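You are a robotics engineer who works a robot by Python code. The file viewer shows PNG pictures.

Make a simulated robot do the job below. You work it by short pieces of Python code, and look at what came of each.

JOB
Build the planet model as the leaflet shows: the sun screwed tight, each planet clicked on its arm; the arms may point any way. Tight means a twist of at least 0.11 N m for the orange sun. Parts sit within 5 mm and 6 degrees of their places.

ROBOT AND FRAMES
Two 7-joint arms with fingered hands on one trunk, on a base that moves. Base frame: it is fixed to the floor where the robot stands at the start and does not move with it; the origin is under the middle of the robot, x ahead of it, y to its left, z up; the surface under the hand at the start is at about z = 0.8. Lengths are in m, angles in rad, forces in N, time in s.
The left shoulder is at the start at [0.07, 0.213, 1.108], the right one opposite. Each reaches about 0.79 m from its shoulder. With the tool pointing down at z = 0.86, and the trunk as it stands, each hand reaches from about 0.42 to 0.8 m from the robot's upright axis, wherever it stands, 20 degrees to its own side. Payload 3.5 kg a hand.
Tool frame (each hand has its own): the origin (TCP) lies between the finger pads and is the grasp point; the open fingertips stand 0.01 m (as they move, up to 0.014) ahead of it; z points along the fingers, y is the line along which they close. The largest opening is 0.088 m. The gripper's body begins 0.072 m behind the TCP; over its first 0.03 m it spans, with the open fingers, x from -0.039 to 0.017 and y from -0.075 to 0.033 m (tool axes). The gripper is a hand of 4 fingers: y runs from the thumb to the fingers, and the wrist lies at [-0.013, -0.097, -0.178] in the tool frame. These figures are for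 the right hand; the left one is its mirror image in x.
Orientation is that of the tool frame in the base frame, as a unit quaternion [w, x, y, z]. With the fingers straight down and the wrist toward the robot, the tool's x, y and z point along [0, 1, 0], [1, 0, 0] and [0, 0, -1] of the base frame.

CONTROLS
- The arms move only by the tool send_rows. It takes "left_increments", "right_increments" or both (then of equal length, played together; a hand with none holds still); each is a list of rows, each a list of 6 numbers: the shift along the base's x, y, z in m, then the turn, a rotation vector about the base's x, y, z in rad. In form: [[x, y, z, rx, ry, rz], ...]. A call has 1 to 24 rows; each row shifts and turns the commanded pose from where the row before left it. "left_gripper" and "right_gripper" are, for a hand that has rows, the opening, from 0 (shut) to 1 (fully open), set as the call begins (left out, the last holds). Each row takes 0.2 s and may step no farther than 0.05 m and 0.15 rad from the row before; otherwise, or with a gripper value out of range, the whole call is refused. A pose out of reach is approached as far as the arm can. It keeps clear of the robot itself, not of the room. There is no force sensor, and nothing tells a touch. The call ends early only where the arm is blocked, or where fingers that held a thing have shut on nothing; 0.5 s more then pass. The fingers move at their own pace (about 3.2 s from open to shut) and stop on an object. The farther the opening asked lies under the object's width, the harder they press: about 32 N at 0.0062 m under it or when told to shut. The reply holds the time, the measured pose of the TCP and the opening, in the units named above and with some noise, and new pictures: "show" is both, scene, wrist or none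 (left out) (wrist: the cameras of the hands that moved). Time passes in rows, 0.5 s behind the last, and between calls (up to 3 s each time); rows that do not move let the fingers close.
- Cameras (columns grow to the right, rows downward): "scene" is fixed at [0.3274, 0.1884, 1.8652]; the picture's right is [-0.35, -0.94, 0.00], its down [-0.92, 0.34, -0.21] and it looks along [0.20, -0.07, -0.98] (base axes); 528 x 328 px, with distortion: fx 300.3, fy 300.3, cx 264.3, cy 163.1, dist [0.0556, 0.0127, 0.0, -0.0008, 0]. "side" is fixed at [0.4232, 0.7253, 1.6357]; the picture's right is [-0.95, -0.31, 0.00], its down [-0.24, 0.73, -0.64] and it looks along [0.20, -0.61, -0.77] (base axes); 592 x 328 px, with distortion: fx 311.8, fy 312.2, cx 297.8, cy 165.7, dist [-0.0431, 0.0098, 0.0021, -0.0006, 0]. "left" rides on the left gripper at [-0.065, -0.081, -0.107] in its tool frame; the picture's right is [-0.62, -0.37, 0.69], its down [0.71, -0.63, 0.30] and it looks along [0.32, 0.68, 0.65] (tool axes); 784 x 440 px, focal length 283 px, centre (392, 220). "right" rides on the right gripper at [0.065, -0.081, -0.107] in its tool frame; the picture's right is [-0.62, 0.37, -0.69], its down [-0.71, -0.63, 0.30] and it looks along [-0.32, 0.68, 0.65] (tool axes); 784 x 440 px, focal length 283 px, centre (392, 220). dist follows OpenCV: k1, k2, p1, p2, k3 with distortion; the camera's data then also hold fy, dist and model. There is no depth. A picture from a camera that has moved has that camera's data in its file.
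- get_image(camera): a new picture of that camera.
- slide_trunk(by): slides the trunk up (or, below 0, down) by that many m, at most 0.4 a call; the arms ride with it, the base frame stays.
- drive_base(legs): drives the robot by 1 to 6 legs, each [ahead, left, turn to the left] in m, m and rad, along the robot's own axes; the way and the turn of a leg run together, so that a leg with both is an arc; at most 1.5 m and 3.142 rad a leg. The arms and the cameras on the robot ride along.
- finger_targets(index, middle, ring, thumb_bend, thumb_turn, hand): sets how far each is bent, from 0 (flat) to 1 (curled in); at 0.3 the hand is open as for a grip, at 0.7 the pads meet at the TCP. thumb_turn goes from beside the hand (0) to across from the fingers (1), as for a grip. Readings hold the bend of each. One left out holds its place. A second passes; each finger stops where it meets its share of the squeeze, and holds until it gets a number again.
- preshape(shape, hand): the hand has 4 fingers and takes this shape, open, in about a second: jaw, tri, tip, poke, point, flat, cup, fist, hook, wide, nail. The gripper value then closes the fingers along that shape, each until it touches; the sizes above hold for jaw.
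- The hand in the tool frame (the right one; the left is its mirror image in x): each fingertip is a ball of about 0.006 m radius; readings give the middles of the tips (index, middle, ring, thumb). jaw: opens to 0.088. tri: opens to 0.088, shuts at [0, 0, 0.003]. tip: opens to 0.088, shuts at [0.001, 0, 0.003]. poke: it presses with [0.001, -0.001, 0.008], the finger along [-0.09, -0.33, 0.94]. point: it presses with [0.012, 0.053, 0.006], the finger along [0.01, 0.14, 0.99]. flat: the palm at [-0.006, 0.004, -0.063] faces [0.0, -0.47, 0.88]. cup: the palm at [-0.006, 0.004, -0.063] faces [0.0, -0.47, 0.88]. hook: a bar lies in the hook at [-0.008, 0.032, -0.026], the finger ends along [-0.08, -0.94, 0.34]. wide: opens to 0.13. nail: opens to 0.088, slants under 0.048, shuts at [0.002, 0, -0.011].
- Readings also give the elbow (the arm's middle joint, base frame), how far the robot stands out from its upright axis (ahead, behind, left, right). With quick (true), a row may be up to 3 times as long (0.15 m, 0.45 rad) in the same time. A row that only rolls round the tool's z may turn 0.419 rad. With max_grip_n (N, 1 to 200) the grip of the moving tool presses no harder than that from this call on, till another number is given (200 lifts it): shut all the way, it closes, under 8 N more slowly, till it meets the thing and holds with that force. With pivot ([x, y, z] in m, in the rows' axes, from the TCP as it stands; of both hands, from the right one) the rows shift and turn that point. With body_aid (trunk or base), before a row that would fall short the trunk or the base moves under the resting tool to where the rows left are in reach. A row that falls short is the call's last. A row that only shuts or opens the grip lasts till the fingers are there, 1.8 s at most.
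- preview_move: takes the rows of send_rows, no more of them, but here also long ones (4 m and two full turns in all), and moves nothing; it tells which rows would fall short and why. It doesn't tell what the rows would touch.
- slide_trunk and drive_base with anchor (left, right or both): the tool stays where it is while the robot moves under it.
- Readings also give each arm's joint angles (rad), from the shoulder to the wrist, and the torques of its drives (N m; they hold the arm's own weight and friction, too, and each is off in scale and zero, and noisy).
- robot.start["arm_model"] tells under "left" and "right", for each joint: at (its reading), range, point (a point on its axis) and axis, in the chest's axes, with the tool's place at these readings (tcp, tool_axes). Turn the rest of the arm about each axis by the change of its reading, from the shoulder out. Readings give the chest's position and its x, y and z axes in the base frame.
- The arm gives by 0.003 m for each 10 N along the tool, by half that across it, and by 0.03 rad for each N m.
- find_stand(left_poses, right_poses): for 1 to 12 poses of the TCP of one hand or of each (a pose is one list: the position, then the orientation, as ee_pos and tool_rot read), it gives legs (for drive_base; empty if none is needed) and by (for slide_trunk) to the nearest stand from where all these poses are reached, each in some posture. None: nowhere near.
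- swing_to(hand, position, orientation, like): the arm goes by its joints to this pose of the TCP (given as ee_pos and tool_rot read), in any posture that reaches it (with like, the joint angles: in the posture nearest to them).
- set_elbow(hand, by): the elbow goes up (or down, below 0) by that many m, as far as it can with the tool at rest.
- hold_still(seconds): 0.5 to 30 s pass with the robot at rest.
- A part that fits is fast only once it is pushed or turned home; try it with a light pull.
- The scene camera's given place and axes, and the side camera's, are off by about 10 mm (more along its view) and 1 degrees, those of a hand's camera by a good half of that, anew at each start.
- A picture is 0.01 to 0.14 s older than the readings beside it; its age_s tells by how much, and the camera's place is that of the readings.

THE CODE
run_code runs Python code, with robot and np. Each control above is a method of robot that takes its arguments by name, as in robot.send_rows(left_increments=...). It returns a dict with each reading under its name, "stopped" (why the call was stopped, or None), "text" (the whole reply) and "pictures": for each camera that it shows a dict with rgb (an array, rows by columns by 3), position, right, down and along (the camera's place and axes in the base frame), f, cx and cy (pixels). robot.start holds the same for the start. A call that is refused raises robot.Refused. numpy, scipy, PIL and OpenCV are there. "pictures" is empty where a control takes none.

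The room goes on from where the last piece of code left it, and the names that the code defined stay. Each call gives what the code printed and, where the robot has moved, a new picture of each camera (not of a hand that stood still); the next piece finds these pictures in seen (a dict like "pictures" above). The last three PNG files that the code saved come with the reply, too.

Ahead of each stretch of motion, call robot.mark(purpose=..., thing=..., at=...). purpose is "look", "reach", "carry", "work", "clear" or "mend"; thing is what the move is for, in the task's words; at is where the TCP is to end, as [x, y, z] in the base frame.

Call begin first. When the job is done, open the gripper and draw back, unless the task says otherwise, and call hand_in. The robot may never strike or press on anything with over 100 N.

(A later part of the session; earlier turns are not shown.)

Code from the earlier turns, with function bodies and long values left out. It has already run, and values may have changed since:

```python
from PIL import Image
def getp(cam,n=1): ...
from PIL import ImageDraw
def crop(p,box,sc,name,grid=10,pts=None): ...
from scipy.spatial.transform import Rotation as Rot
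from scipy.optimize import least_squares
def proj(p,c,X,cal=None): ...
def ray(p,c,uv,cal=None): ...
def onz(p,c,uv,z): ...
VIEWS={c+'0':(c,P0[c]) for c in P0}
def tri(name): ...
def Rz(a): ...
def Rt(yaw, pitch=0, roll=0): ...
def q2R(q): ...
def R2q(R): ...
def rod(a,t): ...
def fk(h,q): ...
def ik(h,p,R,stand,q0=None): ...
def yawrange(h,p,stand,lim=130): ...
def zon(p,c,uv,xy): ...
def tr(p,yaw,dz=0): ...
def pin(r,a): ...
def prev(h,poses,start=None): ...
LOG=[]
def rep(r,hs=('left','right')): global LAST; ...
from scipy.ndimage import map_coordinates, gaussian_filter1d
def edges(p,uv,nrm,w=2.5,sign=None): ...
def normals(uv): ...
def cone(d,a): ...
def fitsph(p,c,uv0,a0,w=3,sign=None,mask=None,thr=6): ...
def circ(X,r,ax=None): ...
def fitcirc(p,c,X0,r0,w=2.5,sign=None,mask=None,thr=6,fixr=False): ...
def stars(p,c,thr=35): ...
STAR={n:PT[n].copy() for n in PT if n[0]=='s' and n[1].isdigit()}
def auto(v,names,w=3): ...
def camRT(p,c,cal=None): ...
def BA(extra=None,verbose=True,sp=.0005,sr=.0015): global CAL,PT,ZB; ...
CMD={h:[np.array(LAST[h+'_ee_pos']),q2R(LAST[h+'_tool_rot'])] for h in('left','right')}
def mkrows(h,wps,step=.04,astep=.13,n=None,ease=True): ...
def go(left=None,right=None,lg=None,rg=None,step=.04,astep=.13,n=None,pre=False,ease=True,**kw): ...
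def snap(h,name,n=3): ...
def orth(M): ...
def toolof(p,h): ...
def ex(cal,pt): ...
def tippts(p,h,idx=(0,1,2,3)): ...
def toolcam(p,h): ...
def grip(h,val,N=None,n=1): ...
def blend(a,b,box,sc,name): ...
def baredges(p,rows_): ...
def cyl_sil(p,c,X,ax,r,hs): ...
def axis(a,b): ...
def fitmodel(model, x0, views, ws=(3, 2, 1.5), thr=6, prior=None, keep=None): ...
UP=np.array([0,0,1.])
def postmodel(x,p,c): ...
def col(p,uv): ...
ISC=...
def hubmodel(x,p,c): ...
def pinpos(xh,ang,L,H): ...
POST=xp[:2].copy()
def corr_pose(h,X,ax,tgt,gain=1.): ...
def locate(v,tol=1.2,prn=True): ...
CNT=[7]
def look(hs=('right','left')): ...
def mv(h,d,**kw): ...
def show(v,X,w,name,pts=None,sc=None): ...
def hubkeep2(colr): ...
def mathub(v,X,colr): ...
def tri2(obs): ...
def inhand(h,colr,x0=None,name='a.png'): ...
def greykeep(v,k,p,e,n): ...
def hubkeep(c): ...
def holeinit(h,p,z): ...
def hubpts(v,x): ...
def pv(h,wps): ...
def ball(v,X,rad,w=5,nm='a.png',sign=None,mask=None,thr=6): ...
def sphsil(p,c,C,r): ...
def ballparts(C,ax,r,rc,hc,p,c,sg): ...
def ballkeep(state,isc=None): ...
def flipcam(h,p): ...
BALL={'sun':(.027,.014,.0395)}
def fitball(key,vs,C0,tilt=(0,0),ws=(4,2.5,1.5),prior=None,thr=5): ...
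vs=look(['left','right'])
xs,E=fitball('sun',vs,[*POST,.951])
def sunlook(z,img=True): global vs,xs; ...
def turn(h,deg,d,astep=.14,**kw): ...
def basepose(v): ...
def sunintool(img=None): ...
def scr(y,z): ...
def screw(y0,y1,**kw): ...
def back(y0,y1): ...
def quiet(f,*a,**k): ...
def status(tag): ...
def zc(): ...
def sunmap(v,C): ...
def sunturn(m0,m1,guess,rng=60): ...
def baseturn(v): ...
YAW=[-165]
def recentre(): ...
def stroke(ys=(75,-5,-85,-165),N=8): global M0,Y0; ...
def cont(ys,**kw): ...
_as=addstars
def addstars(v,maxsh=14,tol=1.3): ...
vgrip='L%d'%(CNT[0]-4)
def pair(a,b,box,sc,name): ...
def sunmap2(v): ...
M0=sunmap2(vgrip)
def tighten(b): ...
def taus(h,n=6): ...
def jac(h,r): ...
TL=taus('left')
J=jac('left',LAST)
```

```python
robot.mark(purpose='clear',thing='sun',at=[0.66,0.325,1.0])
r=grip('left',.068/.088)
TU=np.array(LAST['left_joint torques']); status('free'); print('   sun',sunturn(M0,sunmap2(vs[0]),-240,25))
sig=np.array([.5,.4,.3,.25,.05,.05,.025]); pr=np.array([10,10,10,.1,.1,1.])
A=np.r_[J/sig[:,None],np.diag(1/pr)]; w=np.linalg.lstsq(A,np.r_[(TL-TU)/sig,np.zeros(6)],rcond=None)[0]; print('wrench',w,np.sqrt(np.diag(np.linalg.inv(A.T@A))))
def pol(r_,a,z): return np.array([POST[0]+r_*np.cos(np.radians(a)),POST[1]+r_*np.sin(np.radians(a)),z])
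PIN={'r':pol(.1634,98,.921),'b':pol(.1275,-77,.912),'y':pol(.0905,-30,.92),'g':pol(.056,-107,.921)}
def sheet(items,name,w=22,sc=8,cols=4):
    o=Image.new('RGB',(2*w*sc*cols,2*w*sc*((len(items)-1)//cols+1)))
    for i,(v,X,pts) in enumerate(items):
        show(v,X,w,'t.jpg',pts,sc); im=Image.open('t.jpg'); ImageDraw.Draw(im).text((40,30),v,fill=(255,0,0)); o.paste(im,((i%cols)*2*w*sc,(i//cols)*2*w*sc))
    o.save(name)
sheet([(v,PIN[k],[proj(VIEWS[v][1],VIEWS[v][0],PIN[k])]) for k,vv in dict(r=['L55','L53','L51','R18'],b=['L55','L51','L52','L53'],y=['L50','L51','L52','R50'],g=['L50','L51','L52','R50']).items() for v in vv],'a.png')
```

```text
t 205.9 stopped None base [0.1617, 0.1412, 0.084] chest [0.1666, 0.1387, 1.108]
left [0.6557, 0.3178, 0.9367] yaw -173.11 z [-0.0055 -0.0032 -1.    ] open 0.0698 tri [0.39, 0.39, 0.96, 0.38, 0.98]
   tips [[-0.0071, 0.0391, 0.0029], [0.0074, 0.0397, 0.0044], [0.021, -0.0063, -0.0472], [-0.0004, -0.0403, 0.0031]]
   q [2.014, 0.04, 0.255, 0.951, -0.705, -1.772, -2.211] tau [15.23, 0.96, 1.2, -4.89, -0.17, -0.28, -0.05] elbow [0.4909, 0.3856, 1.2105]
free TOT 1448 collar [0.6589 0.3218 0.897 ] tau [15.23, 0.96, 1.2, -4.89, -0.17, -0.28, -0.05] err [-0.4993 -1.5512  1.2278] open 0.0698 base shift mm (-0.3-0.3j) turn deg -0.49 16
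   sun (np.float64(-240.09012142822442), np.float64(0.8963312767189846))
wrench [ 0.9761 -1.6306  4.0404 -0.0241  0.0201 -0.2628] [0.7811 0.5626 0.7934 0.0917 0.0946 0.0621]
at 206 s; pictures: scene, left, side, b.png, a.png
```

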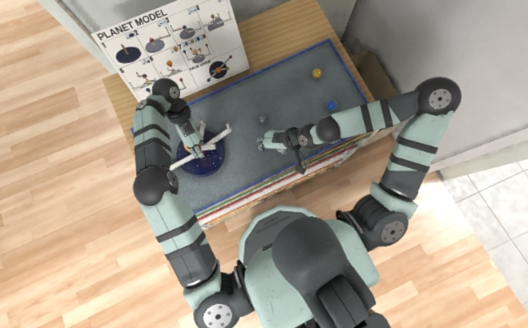

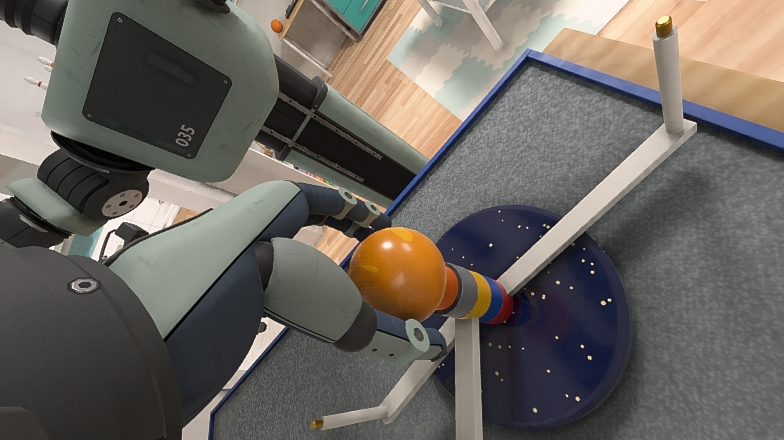

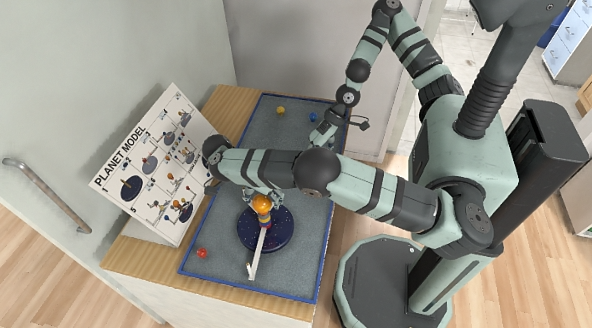

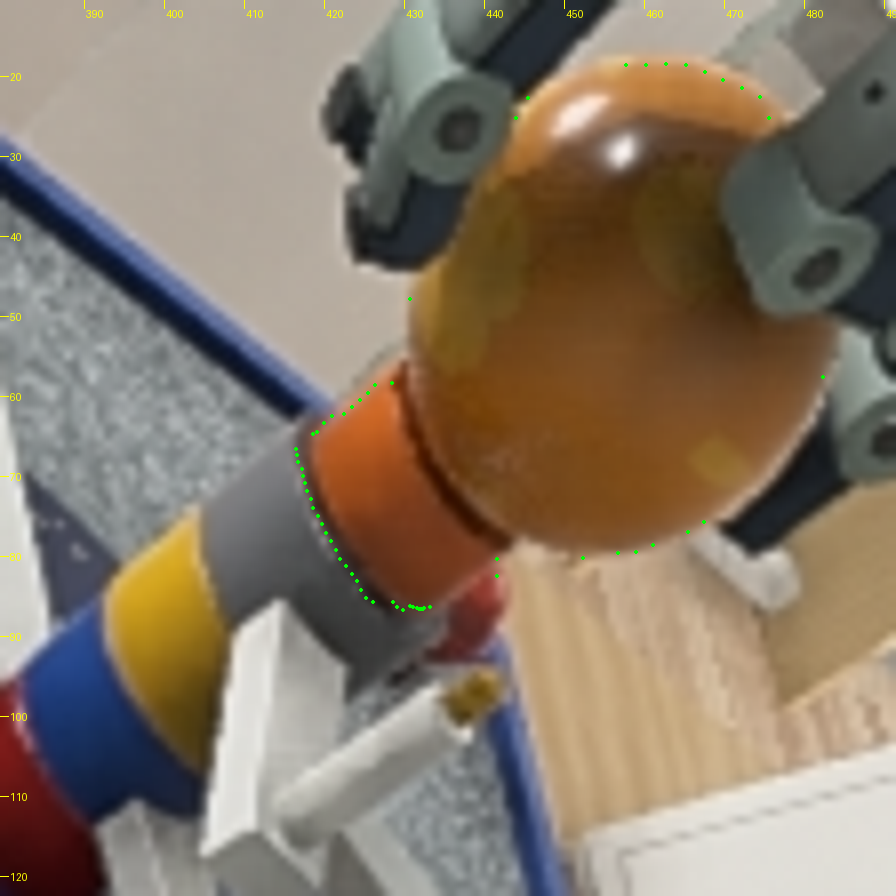

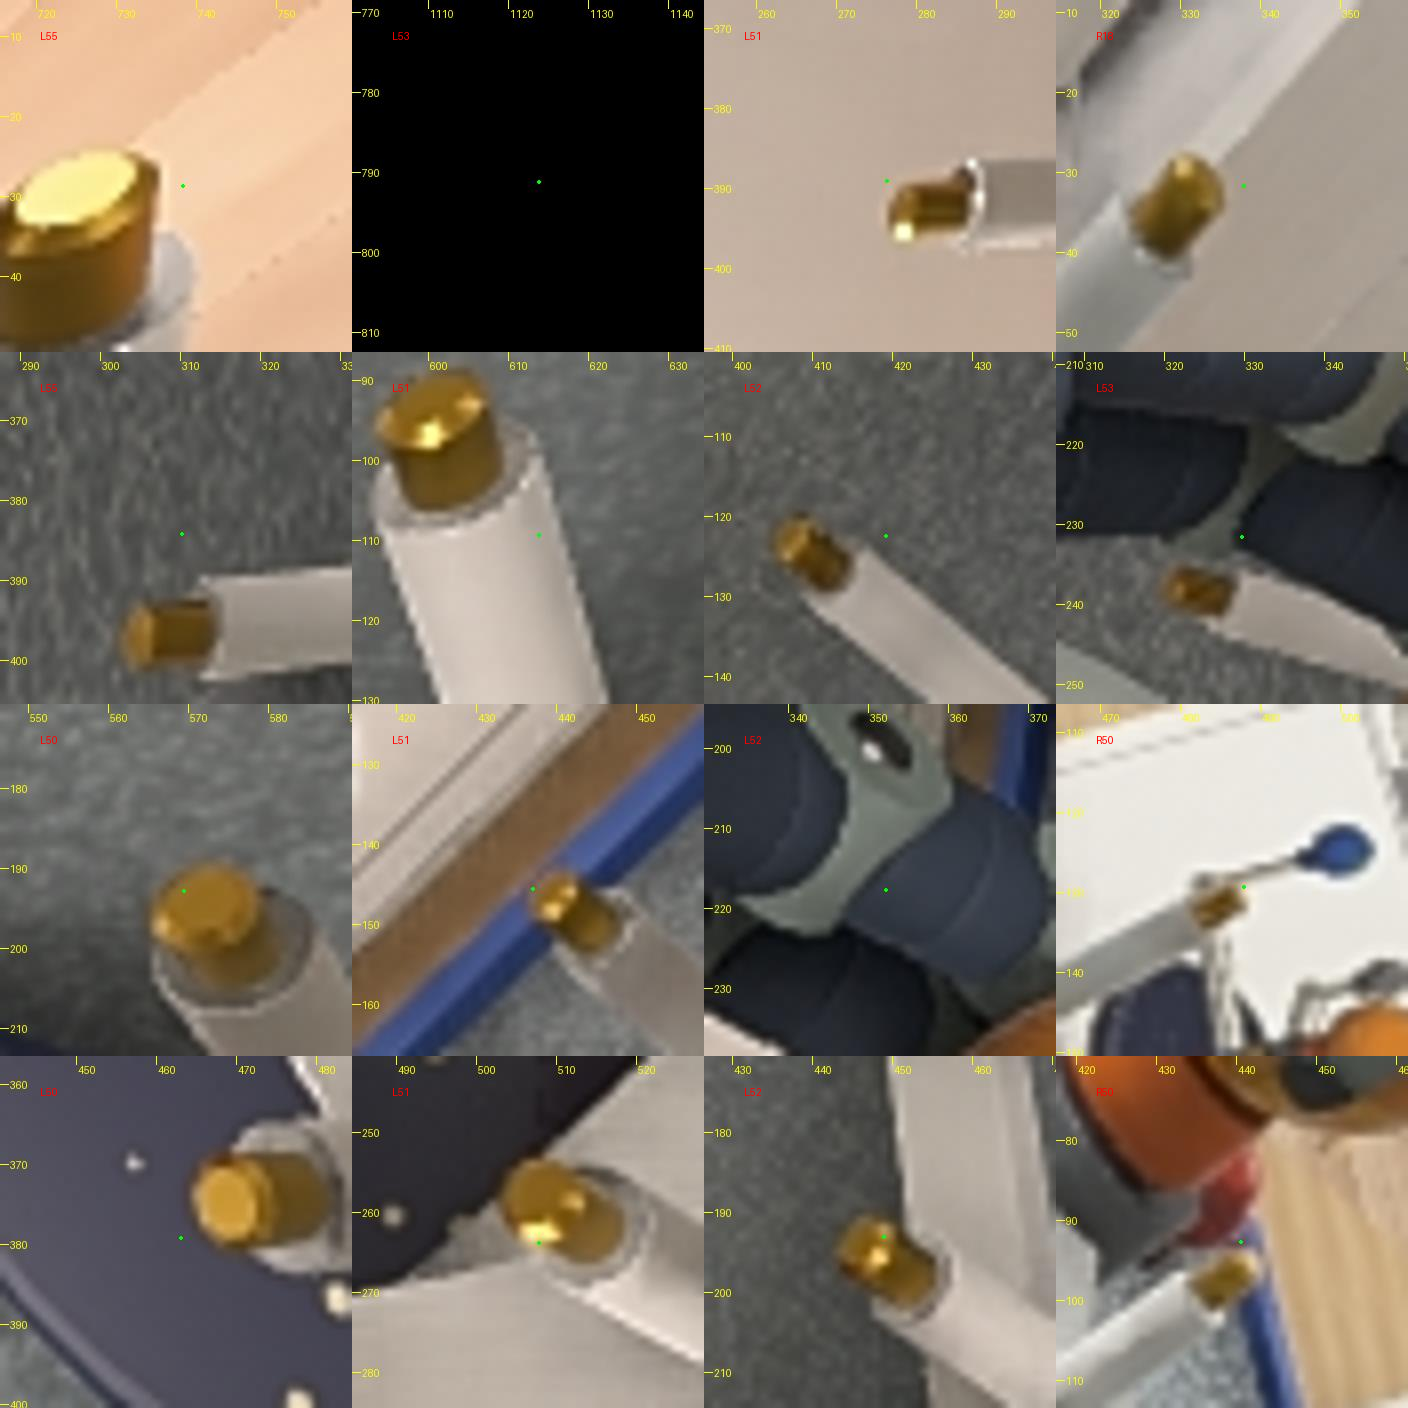

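```python
VV=['L50','L51','L52','L53','L55','L57','R50','R57']
def movestars(x): 
    c=np.r_[POST,0]; return {n:Rot.from_rotvec([0,0,x[2]]).apply(X-c)+c+[x[0],x[1],0] for n,X in STAR.items()}
def f(x):
    ST=movestars(x); r=[(x[:2]-[-.00035,-.0003])/.0003]
    for i,v in enumerate(VV):
        c,p=VIEWS[v]; p['corr']=x[3+6*i:9+6*i].copy(); o=p['stars']
        r+=[((proj(p,c,np.array([ST[n] for n in o]))-np.array(list(o.values())))/.2).ravel(),p['corr']/np.array([.002]*3+[.0012]*3)]
    return np.concatenate(r)
s=least_squares(f,np.zeros(3+6*len(VV)),x_scale=.001,loss='soft_l1'); f(s.x); print(s.x[:3],np.degrees(s.x[2]),np.median(abs(s.fun))*.2); print(s.x[3:].reshape(-1,6))
STAR=movestars(s.x); POST=POST+s.x[:2]
PO=dict(r=[('L55',(724.5,28.7)),('L51',(278.2,393))],b=[('L55',(304,396.8)),('L51',(600.5,93.6)),('L52',(407.5,122.8)),('L53',(321.7,237.6))],
 y=[('L50',(572.5,194.3)),('L51',(439.6,146)),('R50',(486.4,130.7))],g=[('L50',(468.4,374.5)),('L51',(508,258)),('L52',(446.5,193.3)),('R50',(440.6,95.8))])
for k,o in PO.items():
    PIN[k]=tri2(o); d=PIN[k][:2]-POST
    print(k,PIN[k],np.linalg.norm(d),np.degrees(np.arctan2(d[1],d[0])),[np.round(proj(VIEWS[v][1],VIEWS[v][0],PIN[k])-uv,1) for v,uv in o])
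COLH=dict(r=.075,b=.057,y=.04,g=.022)
def colmodel(k,h0=.010):
    def m(x,p,c):
        X=np.r_[x[:2],PIN[k][2]]; ax=axis(x[2],x[3]); hs=-np.linspace(h0,.007+COLH[k]*.85,24)
        return [(s,None,X+np.outer(hs,ax)) for s in cyl_sil(p,c,X,ax,x[4],hs)]
    return m
PAX={}
for k,o in PO.items():
    x,E=fitmodel(colmodel(k),[*PIN[k][:2],0,0,.004],[v for v,_ in o],ws=(4,2.5,1.5),thr=4); PAX[k]=axis(x[2],x[3])
show('R10',PT['rpl'],40,'a.png'); 
```

```text
[-0.0004 -0.0006 -0.0042] -0.24130517920215447 0.07088722054731988
[[ 0.0008 -0.0023  0.0017  0.      0.0002  0.0003]
 [-0.0006 -0.0003  0.0005  0.0003  0.0001  0.0007]
 [ 0.0003  0.0023 -0.0006 -0.0012  0.0003 -0.0008]
 [ 0.0014  0.0008 -0.0024 -0.0008 -0.0006  0.0001]
 [ 0.0033 -0.0008 -0.0033  0.0002  0.0014  0.002 ]
 [ 0.0038 -0.0015 -0.0033 -0.002   0.0002 -0.0013]
 [-0.0003  0.0003 -0.0014 -0.      0.0001  0.0009]
 [-0.0002  0.0004 -0.0011  0.0002  0.0001  0.0008]]
r [0.633  0.4819 0.9205] 0.16235918579600495 99.08677869867527 [array([-0.1,  1.1]), array([-0.4,  0.4])]
b [0.6949 0.1975 0.917 ] 0.1292799961609395 -73.71975558077006 [array([0.6, 0. ]), array([-0.4,  0.1]), array([ 0.1, -0.3]), array([-0.3, -0.2])]
y [0.7373 0.2757 0.9179] 0.09111192901979974 -30.27765703118399 [array([-0. ,  0.3]), array([-0.3,  0.2]), array([0.1, 0.2])]
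g [0.645  0.2675 0.9194] 0.05577005922698117 -104.12760179534794 [array([0.9, 1.1]), array([-0.2,  0.7]), array([-0. ,  0.6]), array([ 0.4, -0. ])]
fit n 91 med 0.27 x [ 0.6331  0.4819 -0.002  -0.0033  0.004 ] sd [0.0002 0.0001 0.0041 0.0034 0.    ]
fit n 180 med 0.12 x [ 0.6952  0.1973  0.0103 -0.0242  0.0041] sd [0.0001 0.0001 0.0029 0.0023 0.    ]
fit n 139 med 0.19 x [ 0.7368  0.2753  0.0089 -0.0275  0.0041] sd [0.0002 0.0003 0.0076 0.0098 0.    ]
fit n 183 med 0.27 x [ 0.6455  0.2678  0.03   -0.0111  0.004 ] sd [0.0002 0.0001 0.0102 0.0078 0.    ]
at 206 s; pictures: a.png
```

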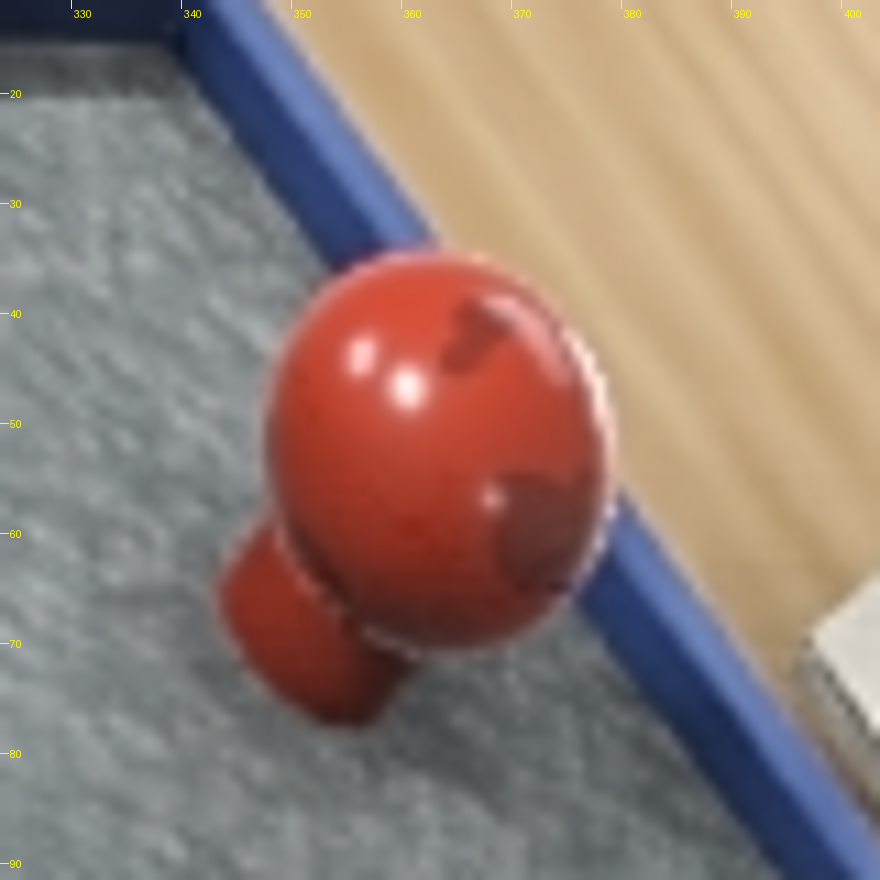

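```python
ISC['rpl']=lambda C:(C[:,0]>1.45*C[:,1])&(C[:,0]>1.45*C[:,2])
x,E=fitmodel(lambda x,p,c:ballparts(x[:3],UP,x[5],x[3],x[4],p,c,None),[*PT['rpl'],.007,.02,.013],['R10','R9','R15','R20','L25','L27'],keep=ballkeep(dict(C=PT['rpl'],r=.013),ISC['rpl']))
RP=x[:3].copy()
c0,R_=CMD['left']
r=quiet(mv,'left',[0,0,.055],step=.03)
robot.mark(purpose='reach',thing='red planet',at=[float(v) for v in RP+[0,0,.0025]])
r=go(left=[([.70,.36,1.0],Rt(-115)),([.75,.415,.995],Rt(-55)),([.788,.455,.95],Rt(-10)),(RP+[0,.002,.04],Rt(-5))],lg=.044/.088,step=.04,astep=.145,ease=False)
vs=look(['left'])
BALL['rpl']=(.013,.007,.0205)
def matball(v,key,X):
    h,p=VIEWS[v]; flipcam(h,p); t,R=toolof(p,h); F=np.array([1,-1,-1.]); up=F*(R.T@UP)
    x,E=fitball(key,['tq'],F*(R.T@(X-t)),ws=(7,4,2.5,1.5),prior=lambda x:(x[3:]-up[:2])/.002)
    show('tq',x[:3],64,'a.png',E['tq']); d=R@(F*x[:3]); print('in tool',F*x[:3],'world',t+d); return d
d=matball(vs[0],'rpl',RP)
```

```text
fit n 596 med 0.2 x [0.7946 0.4616 0.8257 0.0076 0.0196 0.0128] sd [0.0001 0.0001 0.0001 0.     0.0001 0.    ]
rows 22
t 212.1 stopped None base [0.1617, 0.1412, 0.084] chest [0.1673, 0.1406, 1.1074]
left [0.7943, 0.4616, 0.8667] yaw -5.35 z [ 0.0003  0.0057 -1.    ] open 0.0441 tri [0.5, 0.5, 0.95, 0.49, 1.0]
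   tips [[-0.0065, 0.0276, 0.004], [0.0078, 0.0278, 0.0033], [0.021, -0.0063, -0.0472], [0.0003, -0.029, 0.0031]]
   q [2.04, 0.496, 0.487, 1.302, 0.314, -0.157, -0.744] tau [14.94, -1.7, 3.61, -4.34, -0.48, 0.36, -0.06] elbow [0.4508, 0.5091, 1.2059]
   err left [-0.269  -1.9531  1.023 ] [ 0.0057 -0.0002 -0.0061]
L58 stars 5 matched 2 shift [-1.7216 -4.0674]
few stars
fit n 91 med 0.36 x [-0.0029  0.002  -0.037   0.0042  0.0019] sd [0.0003 0.0003 0.0006 0.0008 0.0008]
  bottom [-0.003   0.0019 -0.0575]
in tool [-0.0029 -0.002   0.037 ] world [0.7935 0.4592 0.8296]
at 212 s; pictures: scene, left, side, a.png
```

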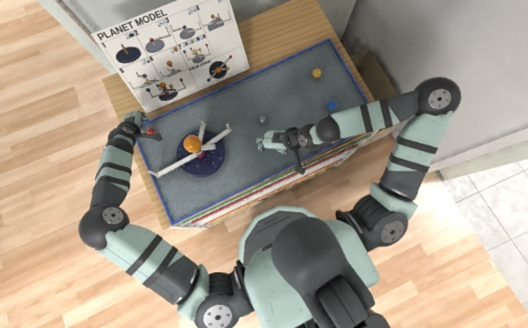

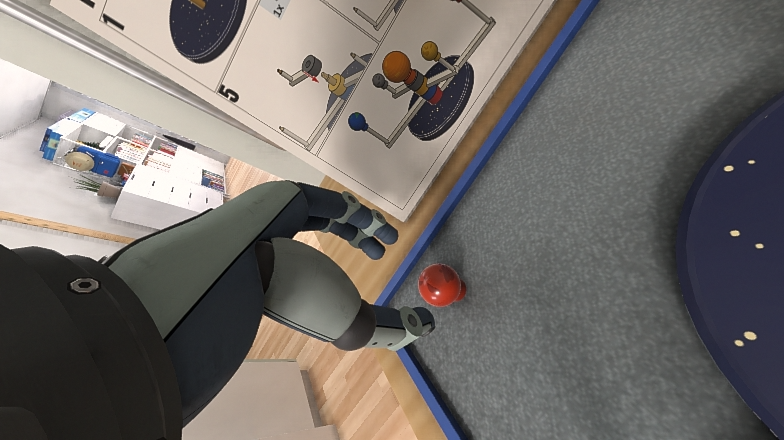

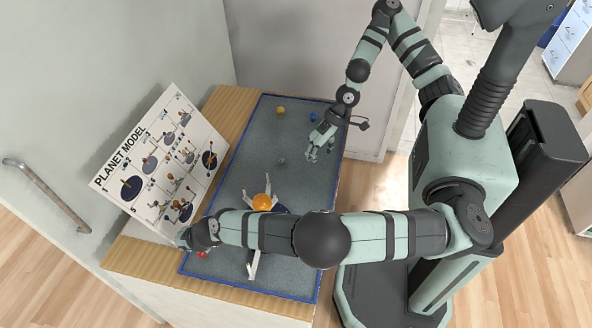

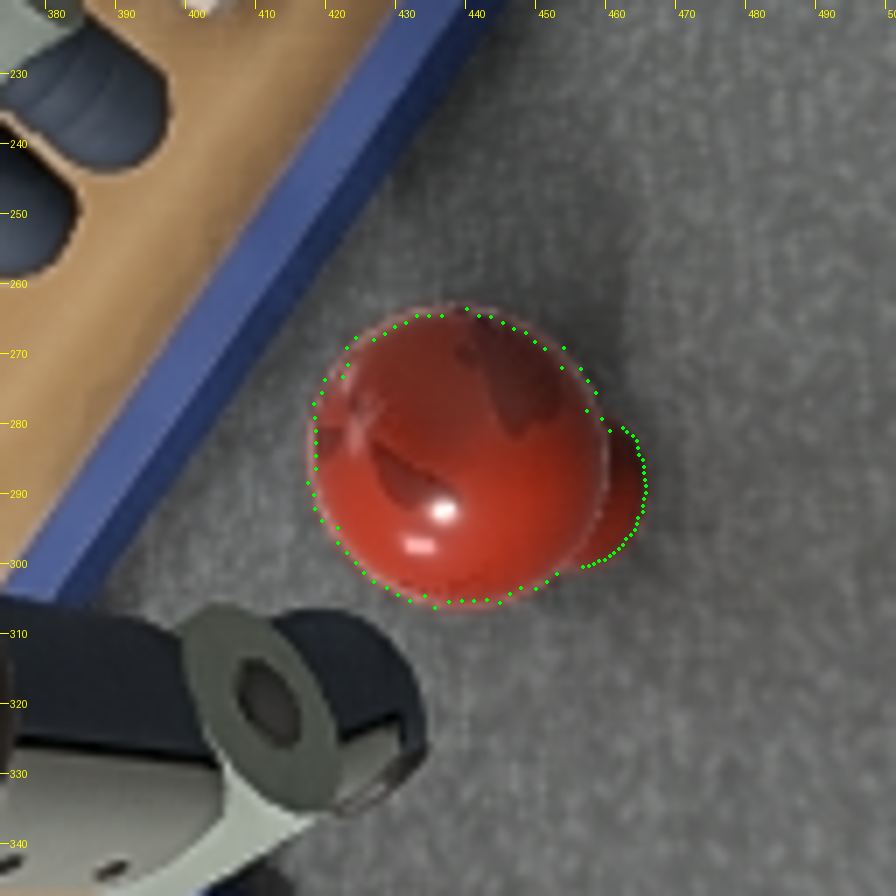

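```python
_ed=edges
def edges(p,uv,nrm,w=2.5,sign=None):
    if not isinstance(sign,str): return _ed(p,uv,nrm,w,sign)
    s=np.arange(-w-1,w+1.01,.2); im=p['rgb'].astype(float); U=uv[:,None,:]+s[None,:,None]*nrm[:,None,:]
    pr=np.stack([map_coordinates(im[...,k],[U[...,1],U[...,0]],order=1,mode='nearest') for k in range(3)],-1)
    g=np.linalg.norm(gaussian_filter1d(pr,2.,axis=1,order=1)/.2,axis=2); e=uv.copy(); st=np.zeros(len(uv))
    for j in range(len(uv)):
        a=g[j]; pk=[i for i in range(5,len(s)-5) if a[i]>=a[i-1] and a[i]>a[i+1]]
        if not pk: continue
        m=max(a[pk]); i=[i for i in pk if a[i]>.45*m][-1]; e[j]=uv[j]+s[i]*nrm[j]; st[j]=a[i]
    return e,st*((e[:,0]>1)&(e[:,1]>1)&(e[:,0]<im.shape[1]-2)&(e[:,1]<im.shape[0]-2))
def ballparts(C,ax,r,rc,hc,p,c,sg):
    Bm=C-hc*ax; hs=np.linspace(.001,hc-np.sqrt(r*r-rc*rc),12)
    return [(sphsil(p,c,C,r),'outer',C),(circ(Bm+.0003*ax,rc-.0001,ax),sg,Bm)]+[(s,sg,Bm+np.outer(hs,ax)) for s in cyl_sil(p,c,Bm,ax,rc,hs)]
x,E=fitmodel(lambda x,p,c:ballparts(x[:3],UP,x[5],x[3],x[4],p,c,None),[*RP,.0075,.02,.013],['R10','R9','R15','R20','L25','L27'],keep=ballkeep(dict(C=RP,r=.013),ISC['rpl']))
BALL['rpl']=(.013,.0075,.0197)
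d=matball(vs[0],'rpl',RP)
```

```text
fit n 599 med 0.29 x [0.7943 0.4613 0.8267 0.0076 0.0204 0.0133] sd [0.0001 0.0001 0.0001 0.     0.0001 0.    ]
fit n 92 med 0.17 x [-0.0048  0.0037 -0.0329  0.0039  0.0021] sd [0.0002 0.0002 0.0004 0.0008 0.0008]
  bottom [-0.0049  0.0037 -0.0526]
in tool [-0.0048 -0.0037  0.0329] world [0.7916 0.4575 0.8337]
at 212 s; pictures: a.png
```

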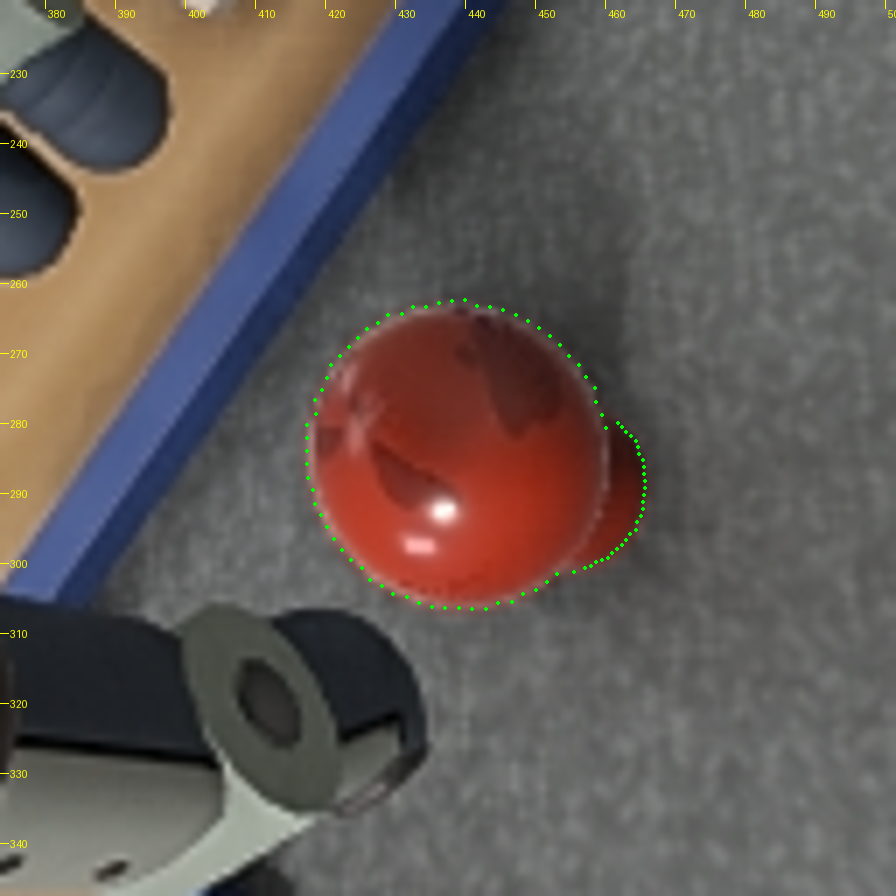

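```python
FL=np.array([1,-1,-1.])
def matball(v,key,X,name='a.png',upd=False):
    h,p=VIEWS[v]; flipcam(h,p); t,R=toolof(p,h); t=(t+p['tcp'])/2; up=FL*(R.T@UP); r_,rc,hc=BALL[key]
    C0=FL*(R.T@(X-t)); st=dict(C=C0,r=r_)
    def model(x,p,c):
        st['C']=x[:3].copy(); return ballparts(x[:3],up,x[3],x[4],x[5],p,c,None)
    x=np.r_[C0,r_,rc,hc]
    for ws,sg in (((7,4),.00003),((2.5,1.5),.001)):
        x,E=fitmodel(model,x,['tq'],ws=ws,thr=3.5,keep=ballkeep(st,ISC.get(key)),prior=lambda x:np.r_[np.repeat((x[:3]-C0)@up/.0003,10),np.repeat((x[3:]-BALL[key])/sg,3 if sg<.001 else 1)])
    if upd: BALL[key]=tuple(x[3:])
    show('tq',x[:3],64,name,list(E['tq'])); d=R@(FL*x[:3]); print('in tool',FL*x[:3],'world',t+d,'tool z',toolof(p,h)[0][2],p['tcp'][2]); return d
d=matball(vs[0],'rpl',RP)
GP=np.array([0,.0008,.0022])
Rg=CMD['left'][1]; dd=d-Rg@GP; c0=CMD['left'][0]
r=go(left=[(c0+dd*[1,1,.4],Rg),(c0+dd,Rg)],step=.012)
snap('left','tmp'); d=matball('tmp','rpl',RP,'b.png')
```

```text
fit n 108 med 0.81 x [-0.0014 -0.0001 -0.0409  0.013   0.0075  0.0197] sd [0.0001 0.0001 0.     0.     0.     0.    ]
fit n 103 med 0.11 x [-0.0012 -0.0008 -0.041   0.0138  0.0081  0.0198] sd [0.0001 0.0001 0.     0.     0.0002 0.0003]
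in tool [-0.0012  0.0008  0.041 ] world [0.7957 0.4606 0.8257] tool z 0.866611643621875 0.8667
rows 6
t 213.6 stopped None base [0.1617, 0.1412, 0.084] chest [0.1672, 0.1406, 1.1074]
left [0.7934, 0.4612, 0.8275] yaw -5.35 z [ 0.0016  0.0042 -1.    ] open 0.0441 tri [0.5, 0.5, 0.95, 0.49, 1.0]
   tips [[-0.0065, 0.0276, 0.004], [0.0078, 0.0278, 0.0033], [0.021, -0.0063, -0.0472], [0.0003, -0.029, 0.0031]]
   q [1.95, 0.485, 0.483, 1.272, 0.262, -0.108, -0.744] tau [15.01, -1.32, 3.47, -4.33, -0.54, 0.37, -0.08] elbow [0.4607, 0.5062, 1.1831]
   err left [-1.0107 -1.3346  0.6014] [ 0.0042 -0.0016 -0.0061]
fit n 109 med 0.54 x [-0.0004 -0.0001 -0.0021  0.013   0.0075  0.0197] sd [0.0001 0.0001 0.     0.     0.     0.    ]
fit n 108 med 0.14 x [ 0.     -0.0006 -0.0021  0.0136  0.0081  0.0198] sd [0.0001 0.0001 0.     0.     0.0001 0.0002]
in tool [0.     0.0006 0.0021] world [0.7942 0.4605 0.8257] tool z 0.8280605254612967 0.8275
at 214 s; pictures: scene, left, side, a.png, b.png
```

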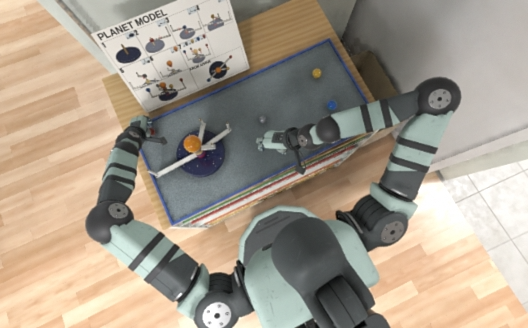

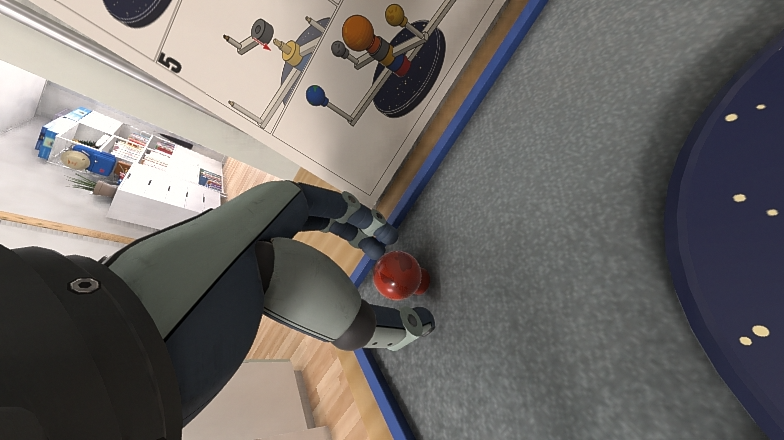

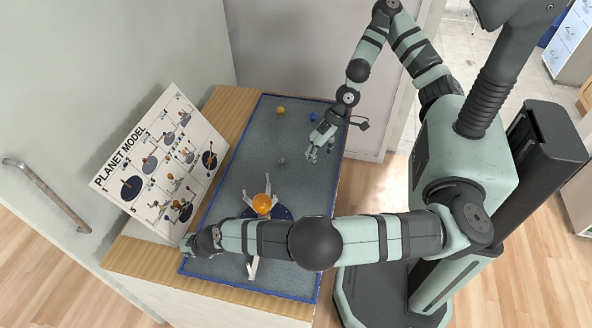

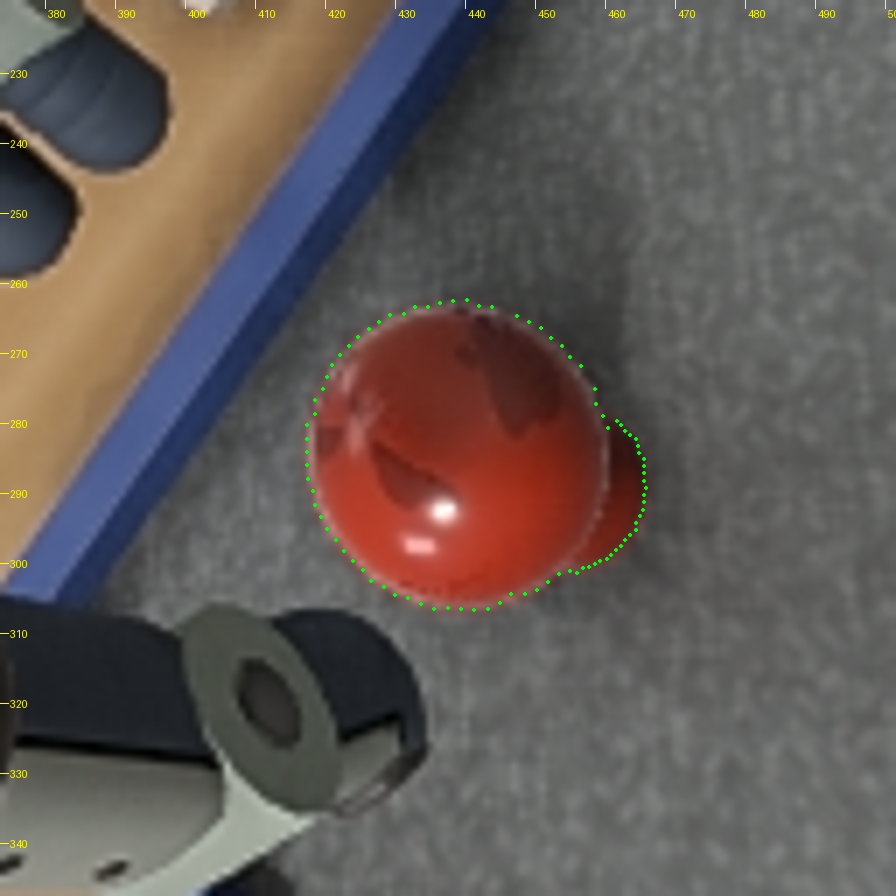

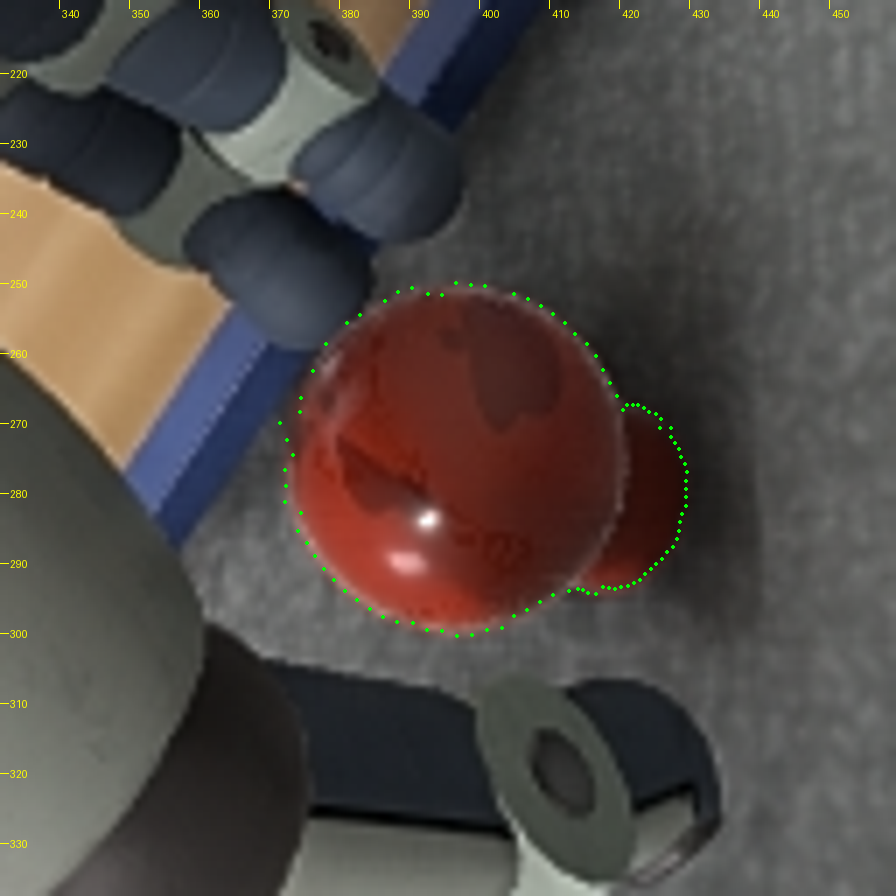

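```python
RP[2]=.8264; d=quiet(matball,'tmp','rpl',RP,'b.png',upd=True); print(BALL)
def held(h,key,x0,name='a.png'):
    flipcam(h,snap(h,'tmp')); x,E=fitball(key,['tq'],x0[:3],tilt=tuple(x0[3:5]) if len(x0)>3 else (0,0),ws=(5,3,2,1.5),thr=3.5); show('tq',x[:3],64,name,E['tq'])
    print('held in tool',FL*x[:3],'tilt',x[3:]*[1,-1]); return x
xa=held('left','rpl',FL*GP)
r=grip('left',0,7)
xb=held('left','rpl',xa,'b.png')
```

```text
{'sun': (0.027, 0.014, 0.0395), 'rpl': (np.float64(0.013534829805684611), np.float64(0.008047824948810955), np.float64(0.01970913210661701))}
fit n 95 med 0.14 x [-0.0004  0.     -0.0013  0.0094  0.0091] sd [0.0002 0.0003 0.0003 0.0072 0.0083]
  bottom [-0.0006 -0.0002 -0.021 ]
held in tool [-0.0004 -0.      0.0013] tilt [ 0.0094 -0.0091]
t 215.3 stopped None base [0.1617, 0.1412, 0.084] chest [0.1672, 0.1405, 1.1074]
left [0.7933, 0.4611, 0.8276] yaw -5.35 z [ 0.0003  0.0057 -1.    ] open 0.0184 tri [0.63, 0.64, 0.98, 0.59, 1.0]
   tips [[-0.0068, 0.014, 0.003], [0.0085, 0.013, 0.0029], [0.0212, -0.0058, -0.05], [-0.0005, -0.0181, 0.0028]]
   q [1.95, 0.485, 0.483, 1.272, 0.262, -0.108, -0.744] tau [14.94, -1.04, 3.42, -4.28, -0.48, 0.32, -0.07] elbow [0.4607, 0.5062, 1.1831]
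fit n 76 med 0.11 x [-0.0002  0.0005 -0.0003 -0.0016  0.0103] sd [0.0003 0.0005 0.0005 0.008  0.0138]
  bottom [-0.0002  0.0003 -0.02  ]
held in tool [-0.0002 -0.0005  0.0003] tilt [-0.0016 -0.0103]
at 215 s; pictures: scene, left, side, a.png, b.png
```

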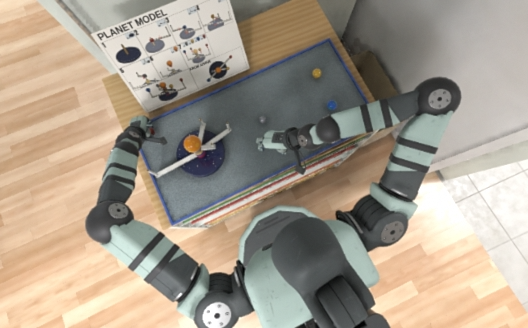

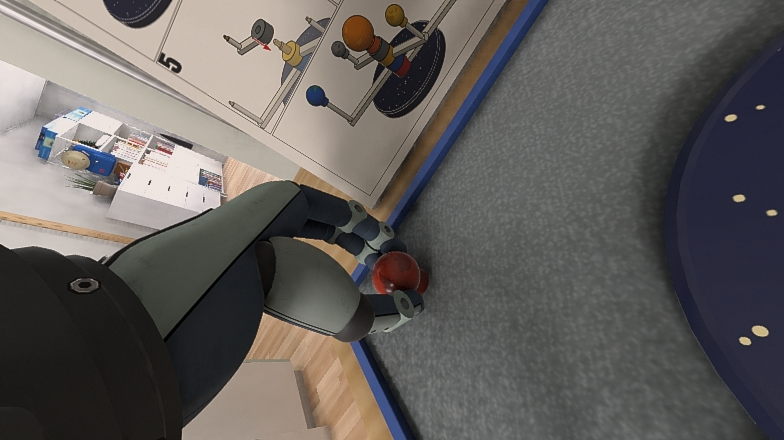

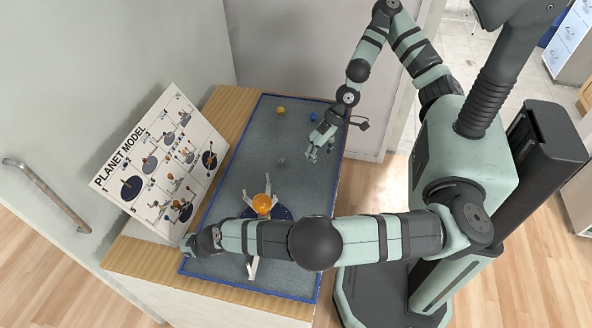

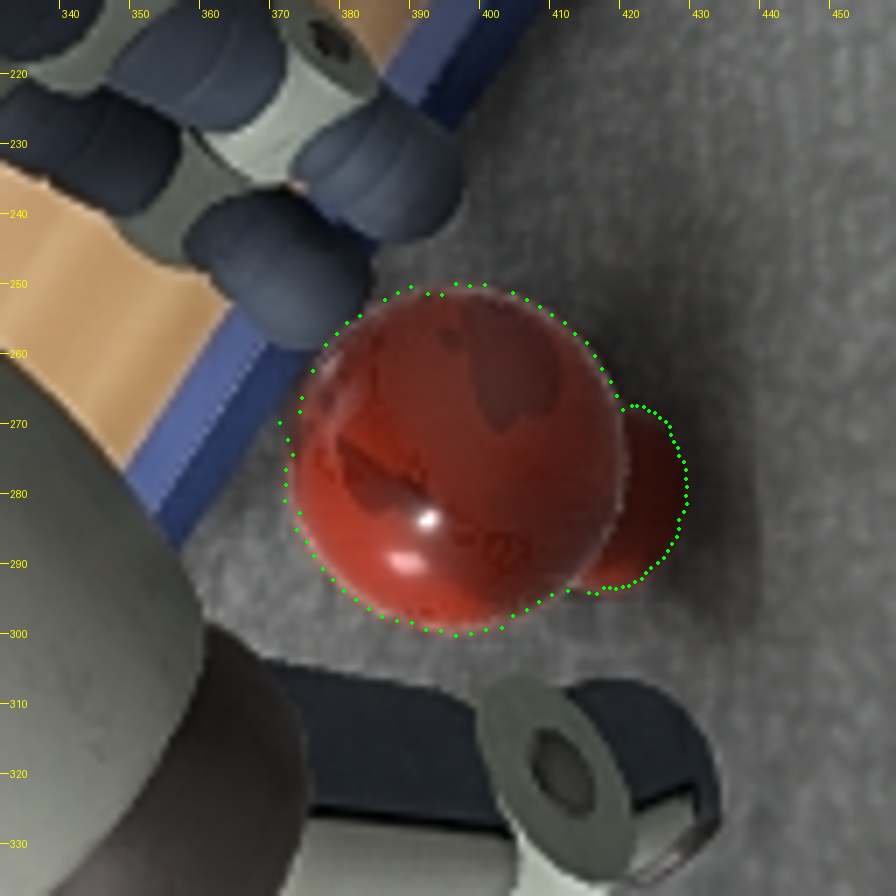

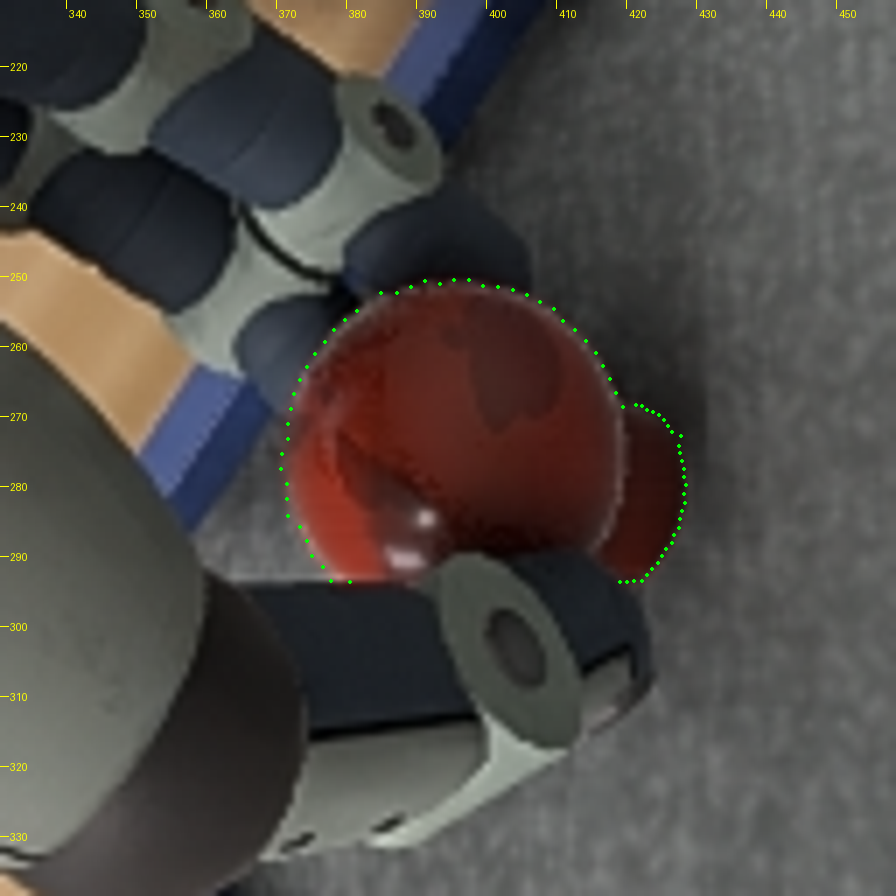

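```python
robot.mark(purpose='carry',thing='red planet',at=[float(v) for v in PIN['r']+[0,0,.014]])
c0,R_=CMD['left']; Rg=Rt(-55); tg=PIN['r']+[.001,.001,.0355]
r=go(left=[(c0+[0,0,.06],R_),(c0+[-.04,.005,.125],Rt(-20)),(tg+[.03,-.003,.02],Rt(-50)),(tg+[0,0,.008],Rg),(tg,Rg)],step=.033)
def pinpts(v,k):
    c,p=VIEWS[v]; X=PIN[k];ax=PAX[k]
    return list(proj(p,c,np.r_[circ(X,.002,ax)[::6],circ(X-.007*ax,.004,ax)[::4],np.concatenate(cyl_sil(p,c,X,ax,.004,-np.linspace(.008,.03,8)))]))
def overpin(h,key,k,xin,others=(),img=True):
    global vs
    vs=quiet(look,[h]+list(others)); p=VIEWS[vs[0]][1]; print('stars',len(p.get('stars',[])),p['corr'])
    Rc,tc=camRT(p,h); flipcam(h,p); Rq,tq=camRT(VIEWS['tq'][1],h); W=Rc@Rq.T
    C0=tc+W@(xin[:3]-tq); a0=W@axis(*xin[3:])
    x,E=fitball(key,vs,C0,tilt=tuple(a0[:2]/a0[2]),ws=(4,2.5,1.5),thr=3.5); ax=axis(*x[3:]); Bm=x[:3]-BALL[key][2]*ax
    print('in tool',FL*(W.T@(x[:3]-tc)+tq)*1000,'>>> bottom - pin top (mm)',(Bm-PIN[k])*1000,'tilt',ax[:2]-PAX[k][:2])
    if img:
        for v,nm in zip(vs,('a.png','b.png')): show(v,Bm,64 if v==vs[0] else 37,nm,list(E[v])+pinpts(v,k))
    return x,Bm,ax
x,Bm,ax=overpin('left','rpl','r',xb)
```

```text
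rows 12
t 218.2 stopped None base [0.1617, 0.1412, 0.084] chest [0.1666, 0.1403, 1.1071]
left [0.6327, 0.483, 0.9586] yaw -55.20 z [-0.0013 -0.0025 -1.    ] open 0.0185 tri [0.63, 0.64, 1.0, 0.59, 1.0]
   tips [[-0.0068, 0.014, 0.003], [0.0085, 0.013, 0.0029], [0.0217, -0.0026, -0.0546], [-0.0005, -0.0181, 0.0028]]
   q [2.616, 0.824, 0.171, 1.719, 0.199, -0.703, -1.552] tau [9.5, -6.99, 4.8, -4.17, -0.52, -0.03, -0.03] elbow [0.3216, 0.5784, 1.2701]
   err left [-1.2851  0.082   2.596 ] [-0.0025  0.0013 -0.0034]
stars 34 [ 0.0009  0.0014 -0.0013  0.0001  0.0004  0.0013]
fit n 78 med 0.12 x [ 0.6375  0.4823  0.9537  0.0941 -0.0644] sd [0.0007 0.0003 0.0007 0.0191 0.0126]
  bottom [0.6357 0.4836 0.9341]
in tool [2.8763 3.9136 5.1363] >>> bottom - pin top (mm) [ 2.7199  1.6702 13.6398] tilt [ 0.0955 -0.0607]
at 218 s; pictures: scene, left, side, a.png
```

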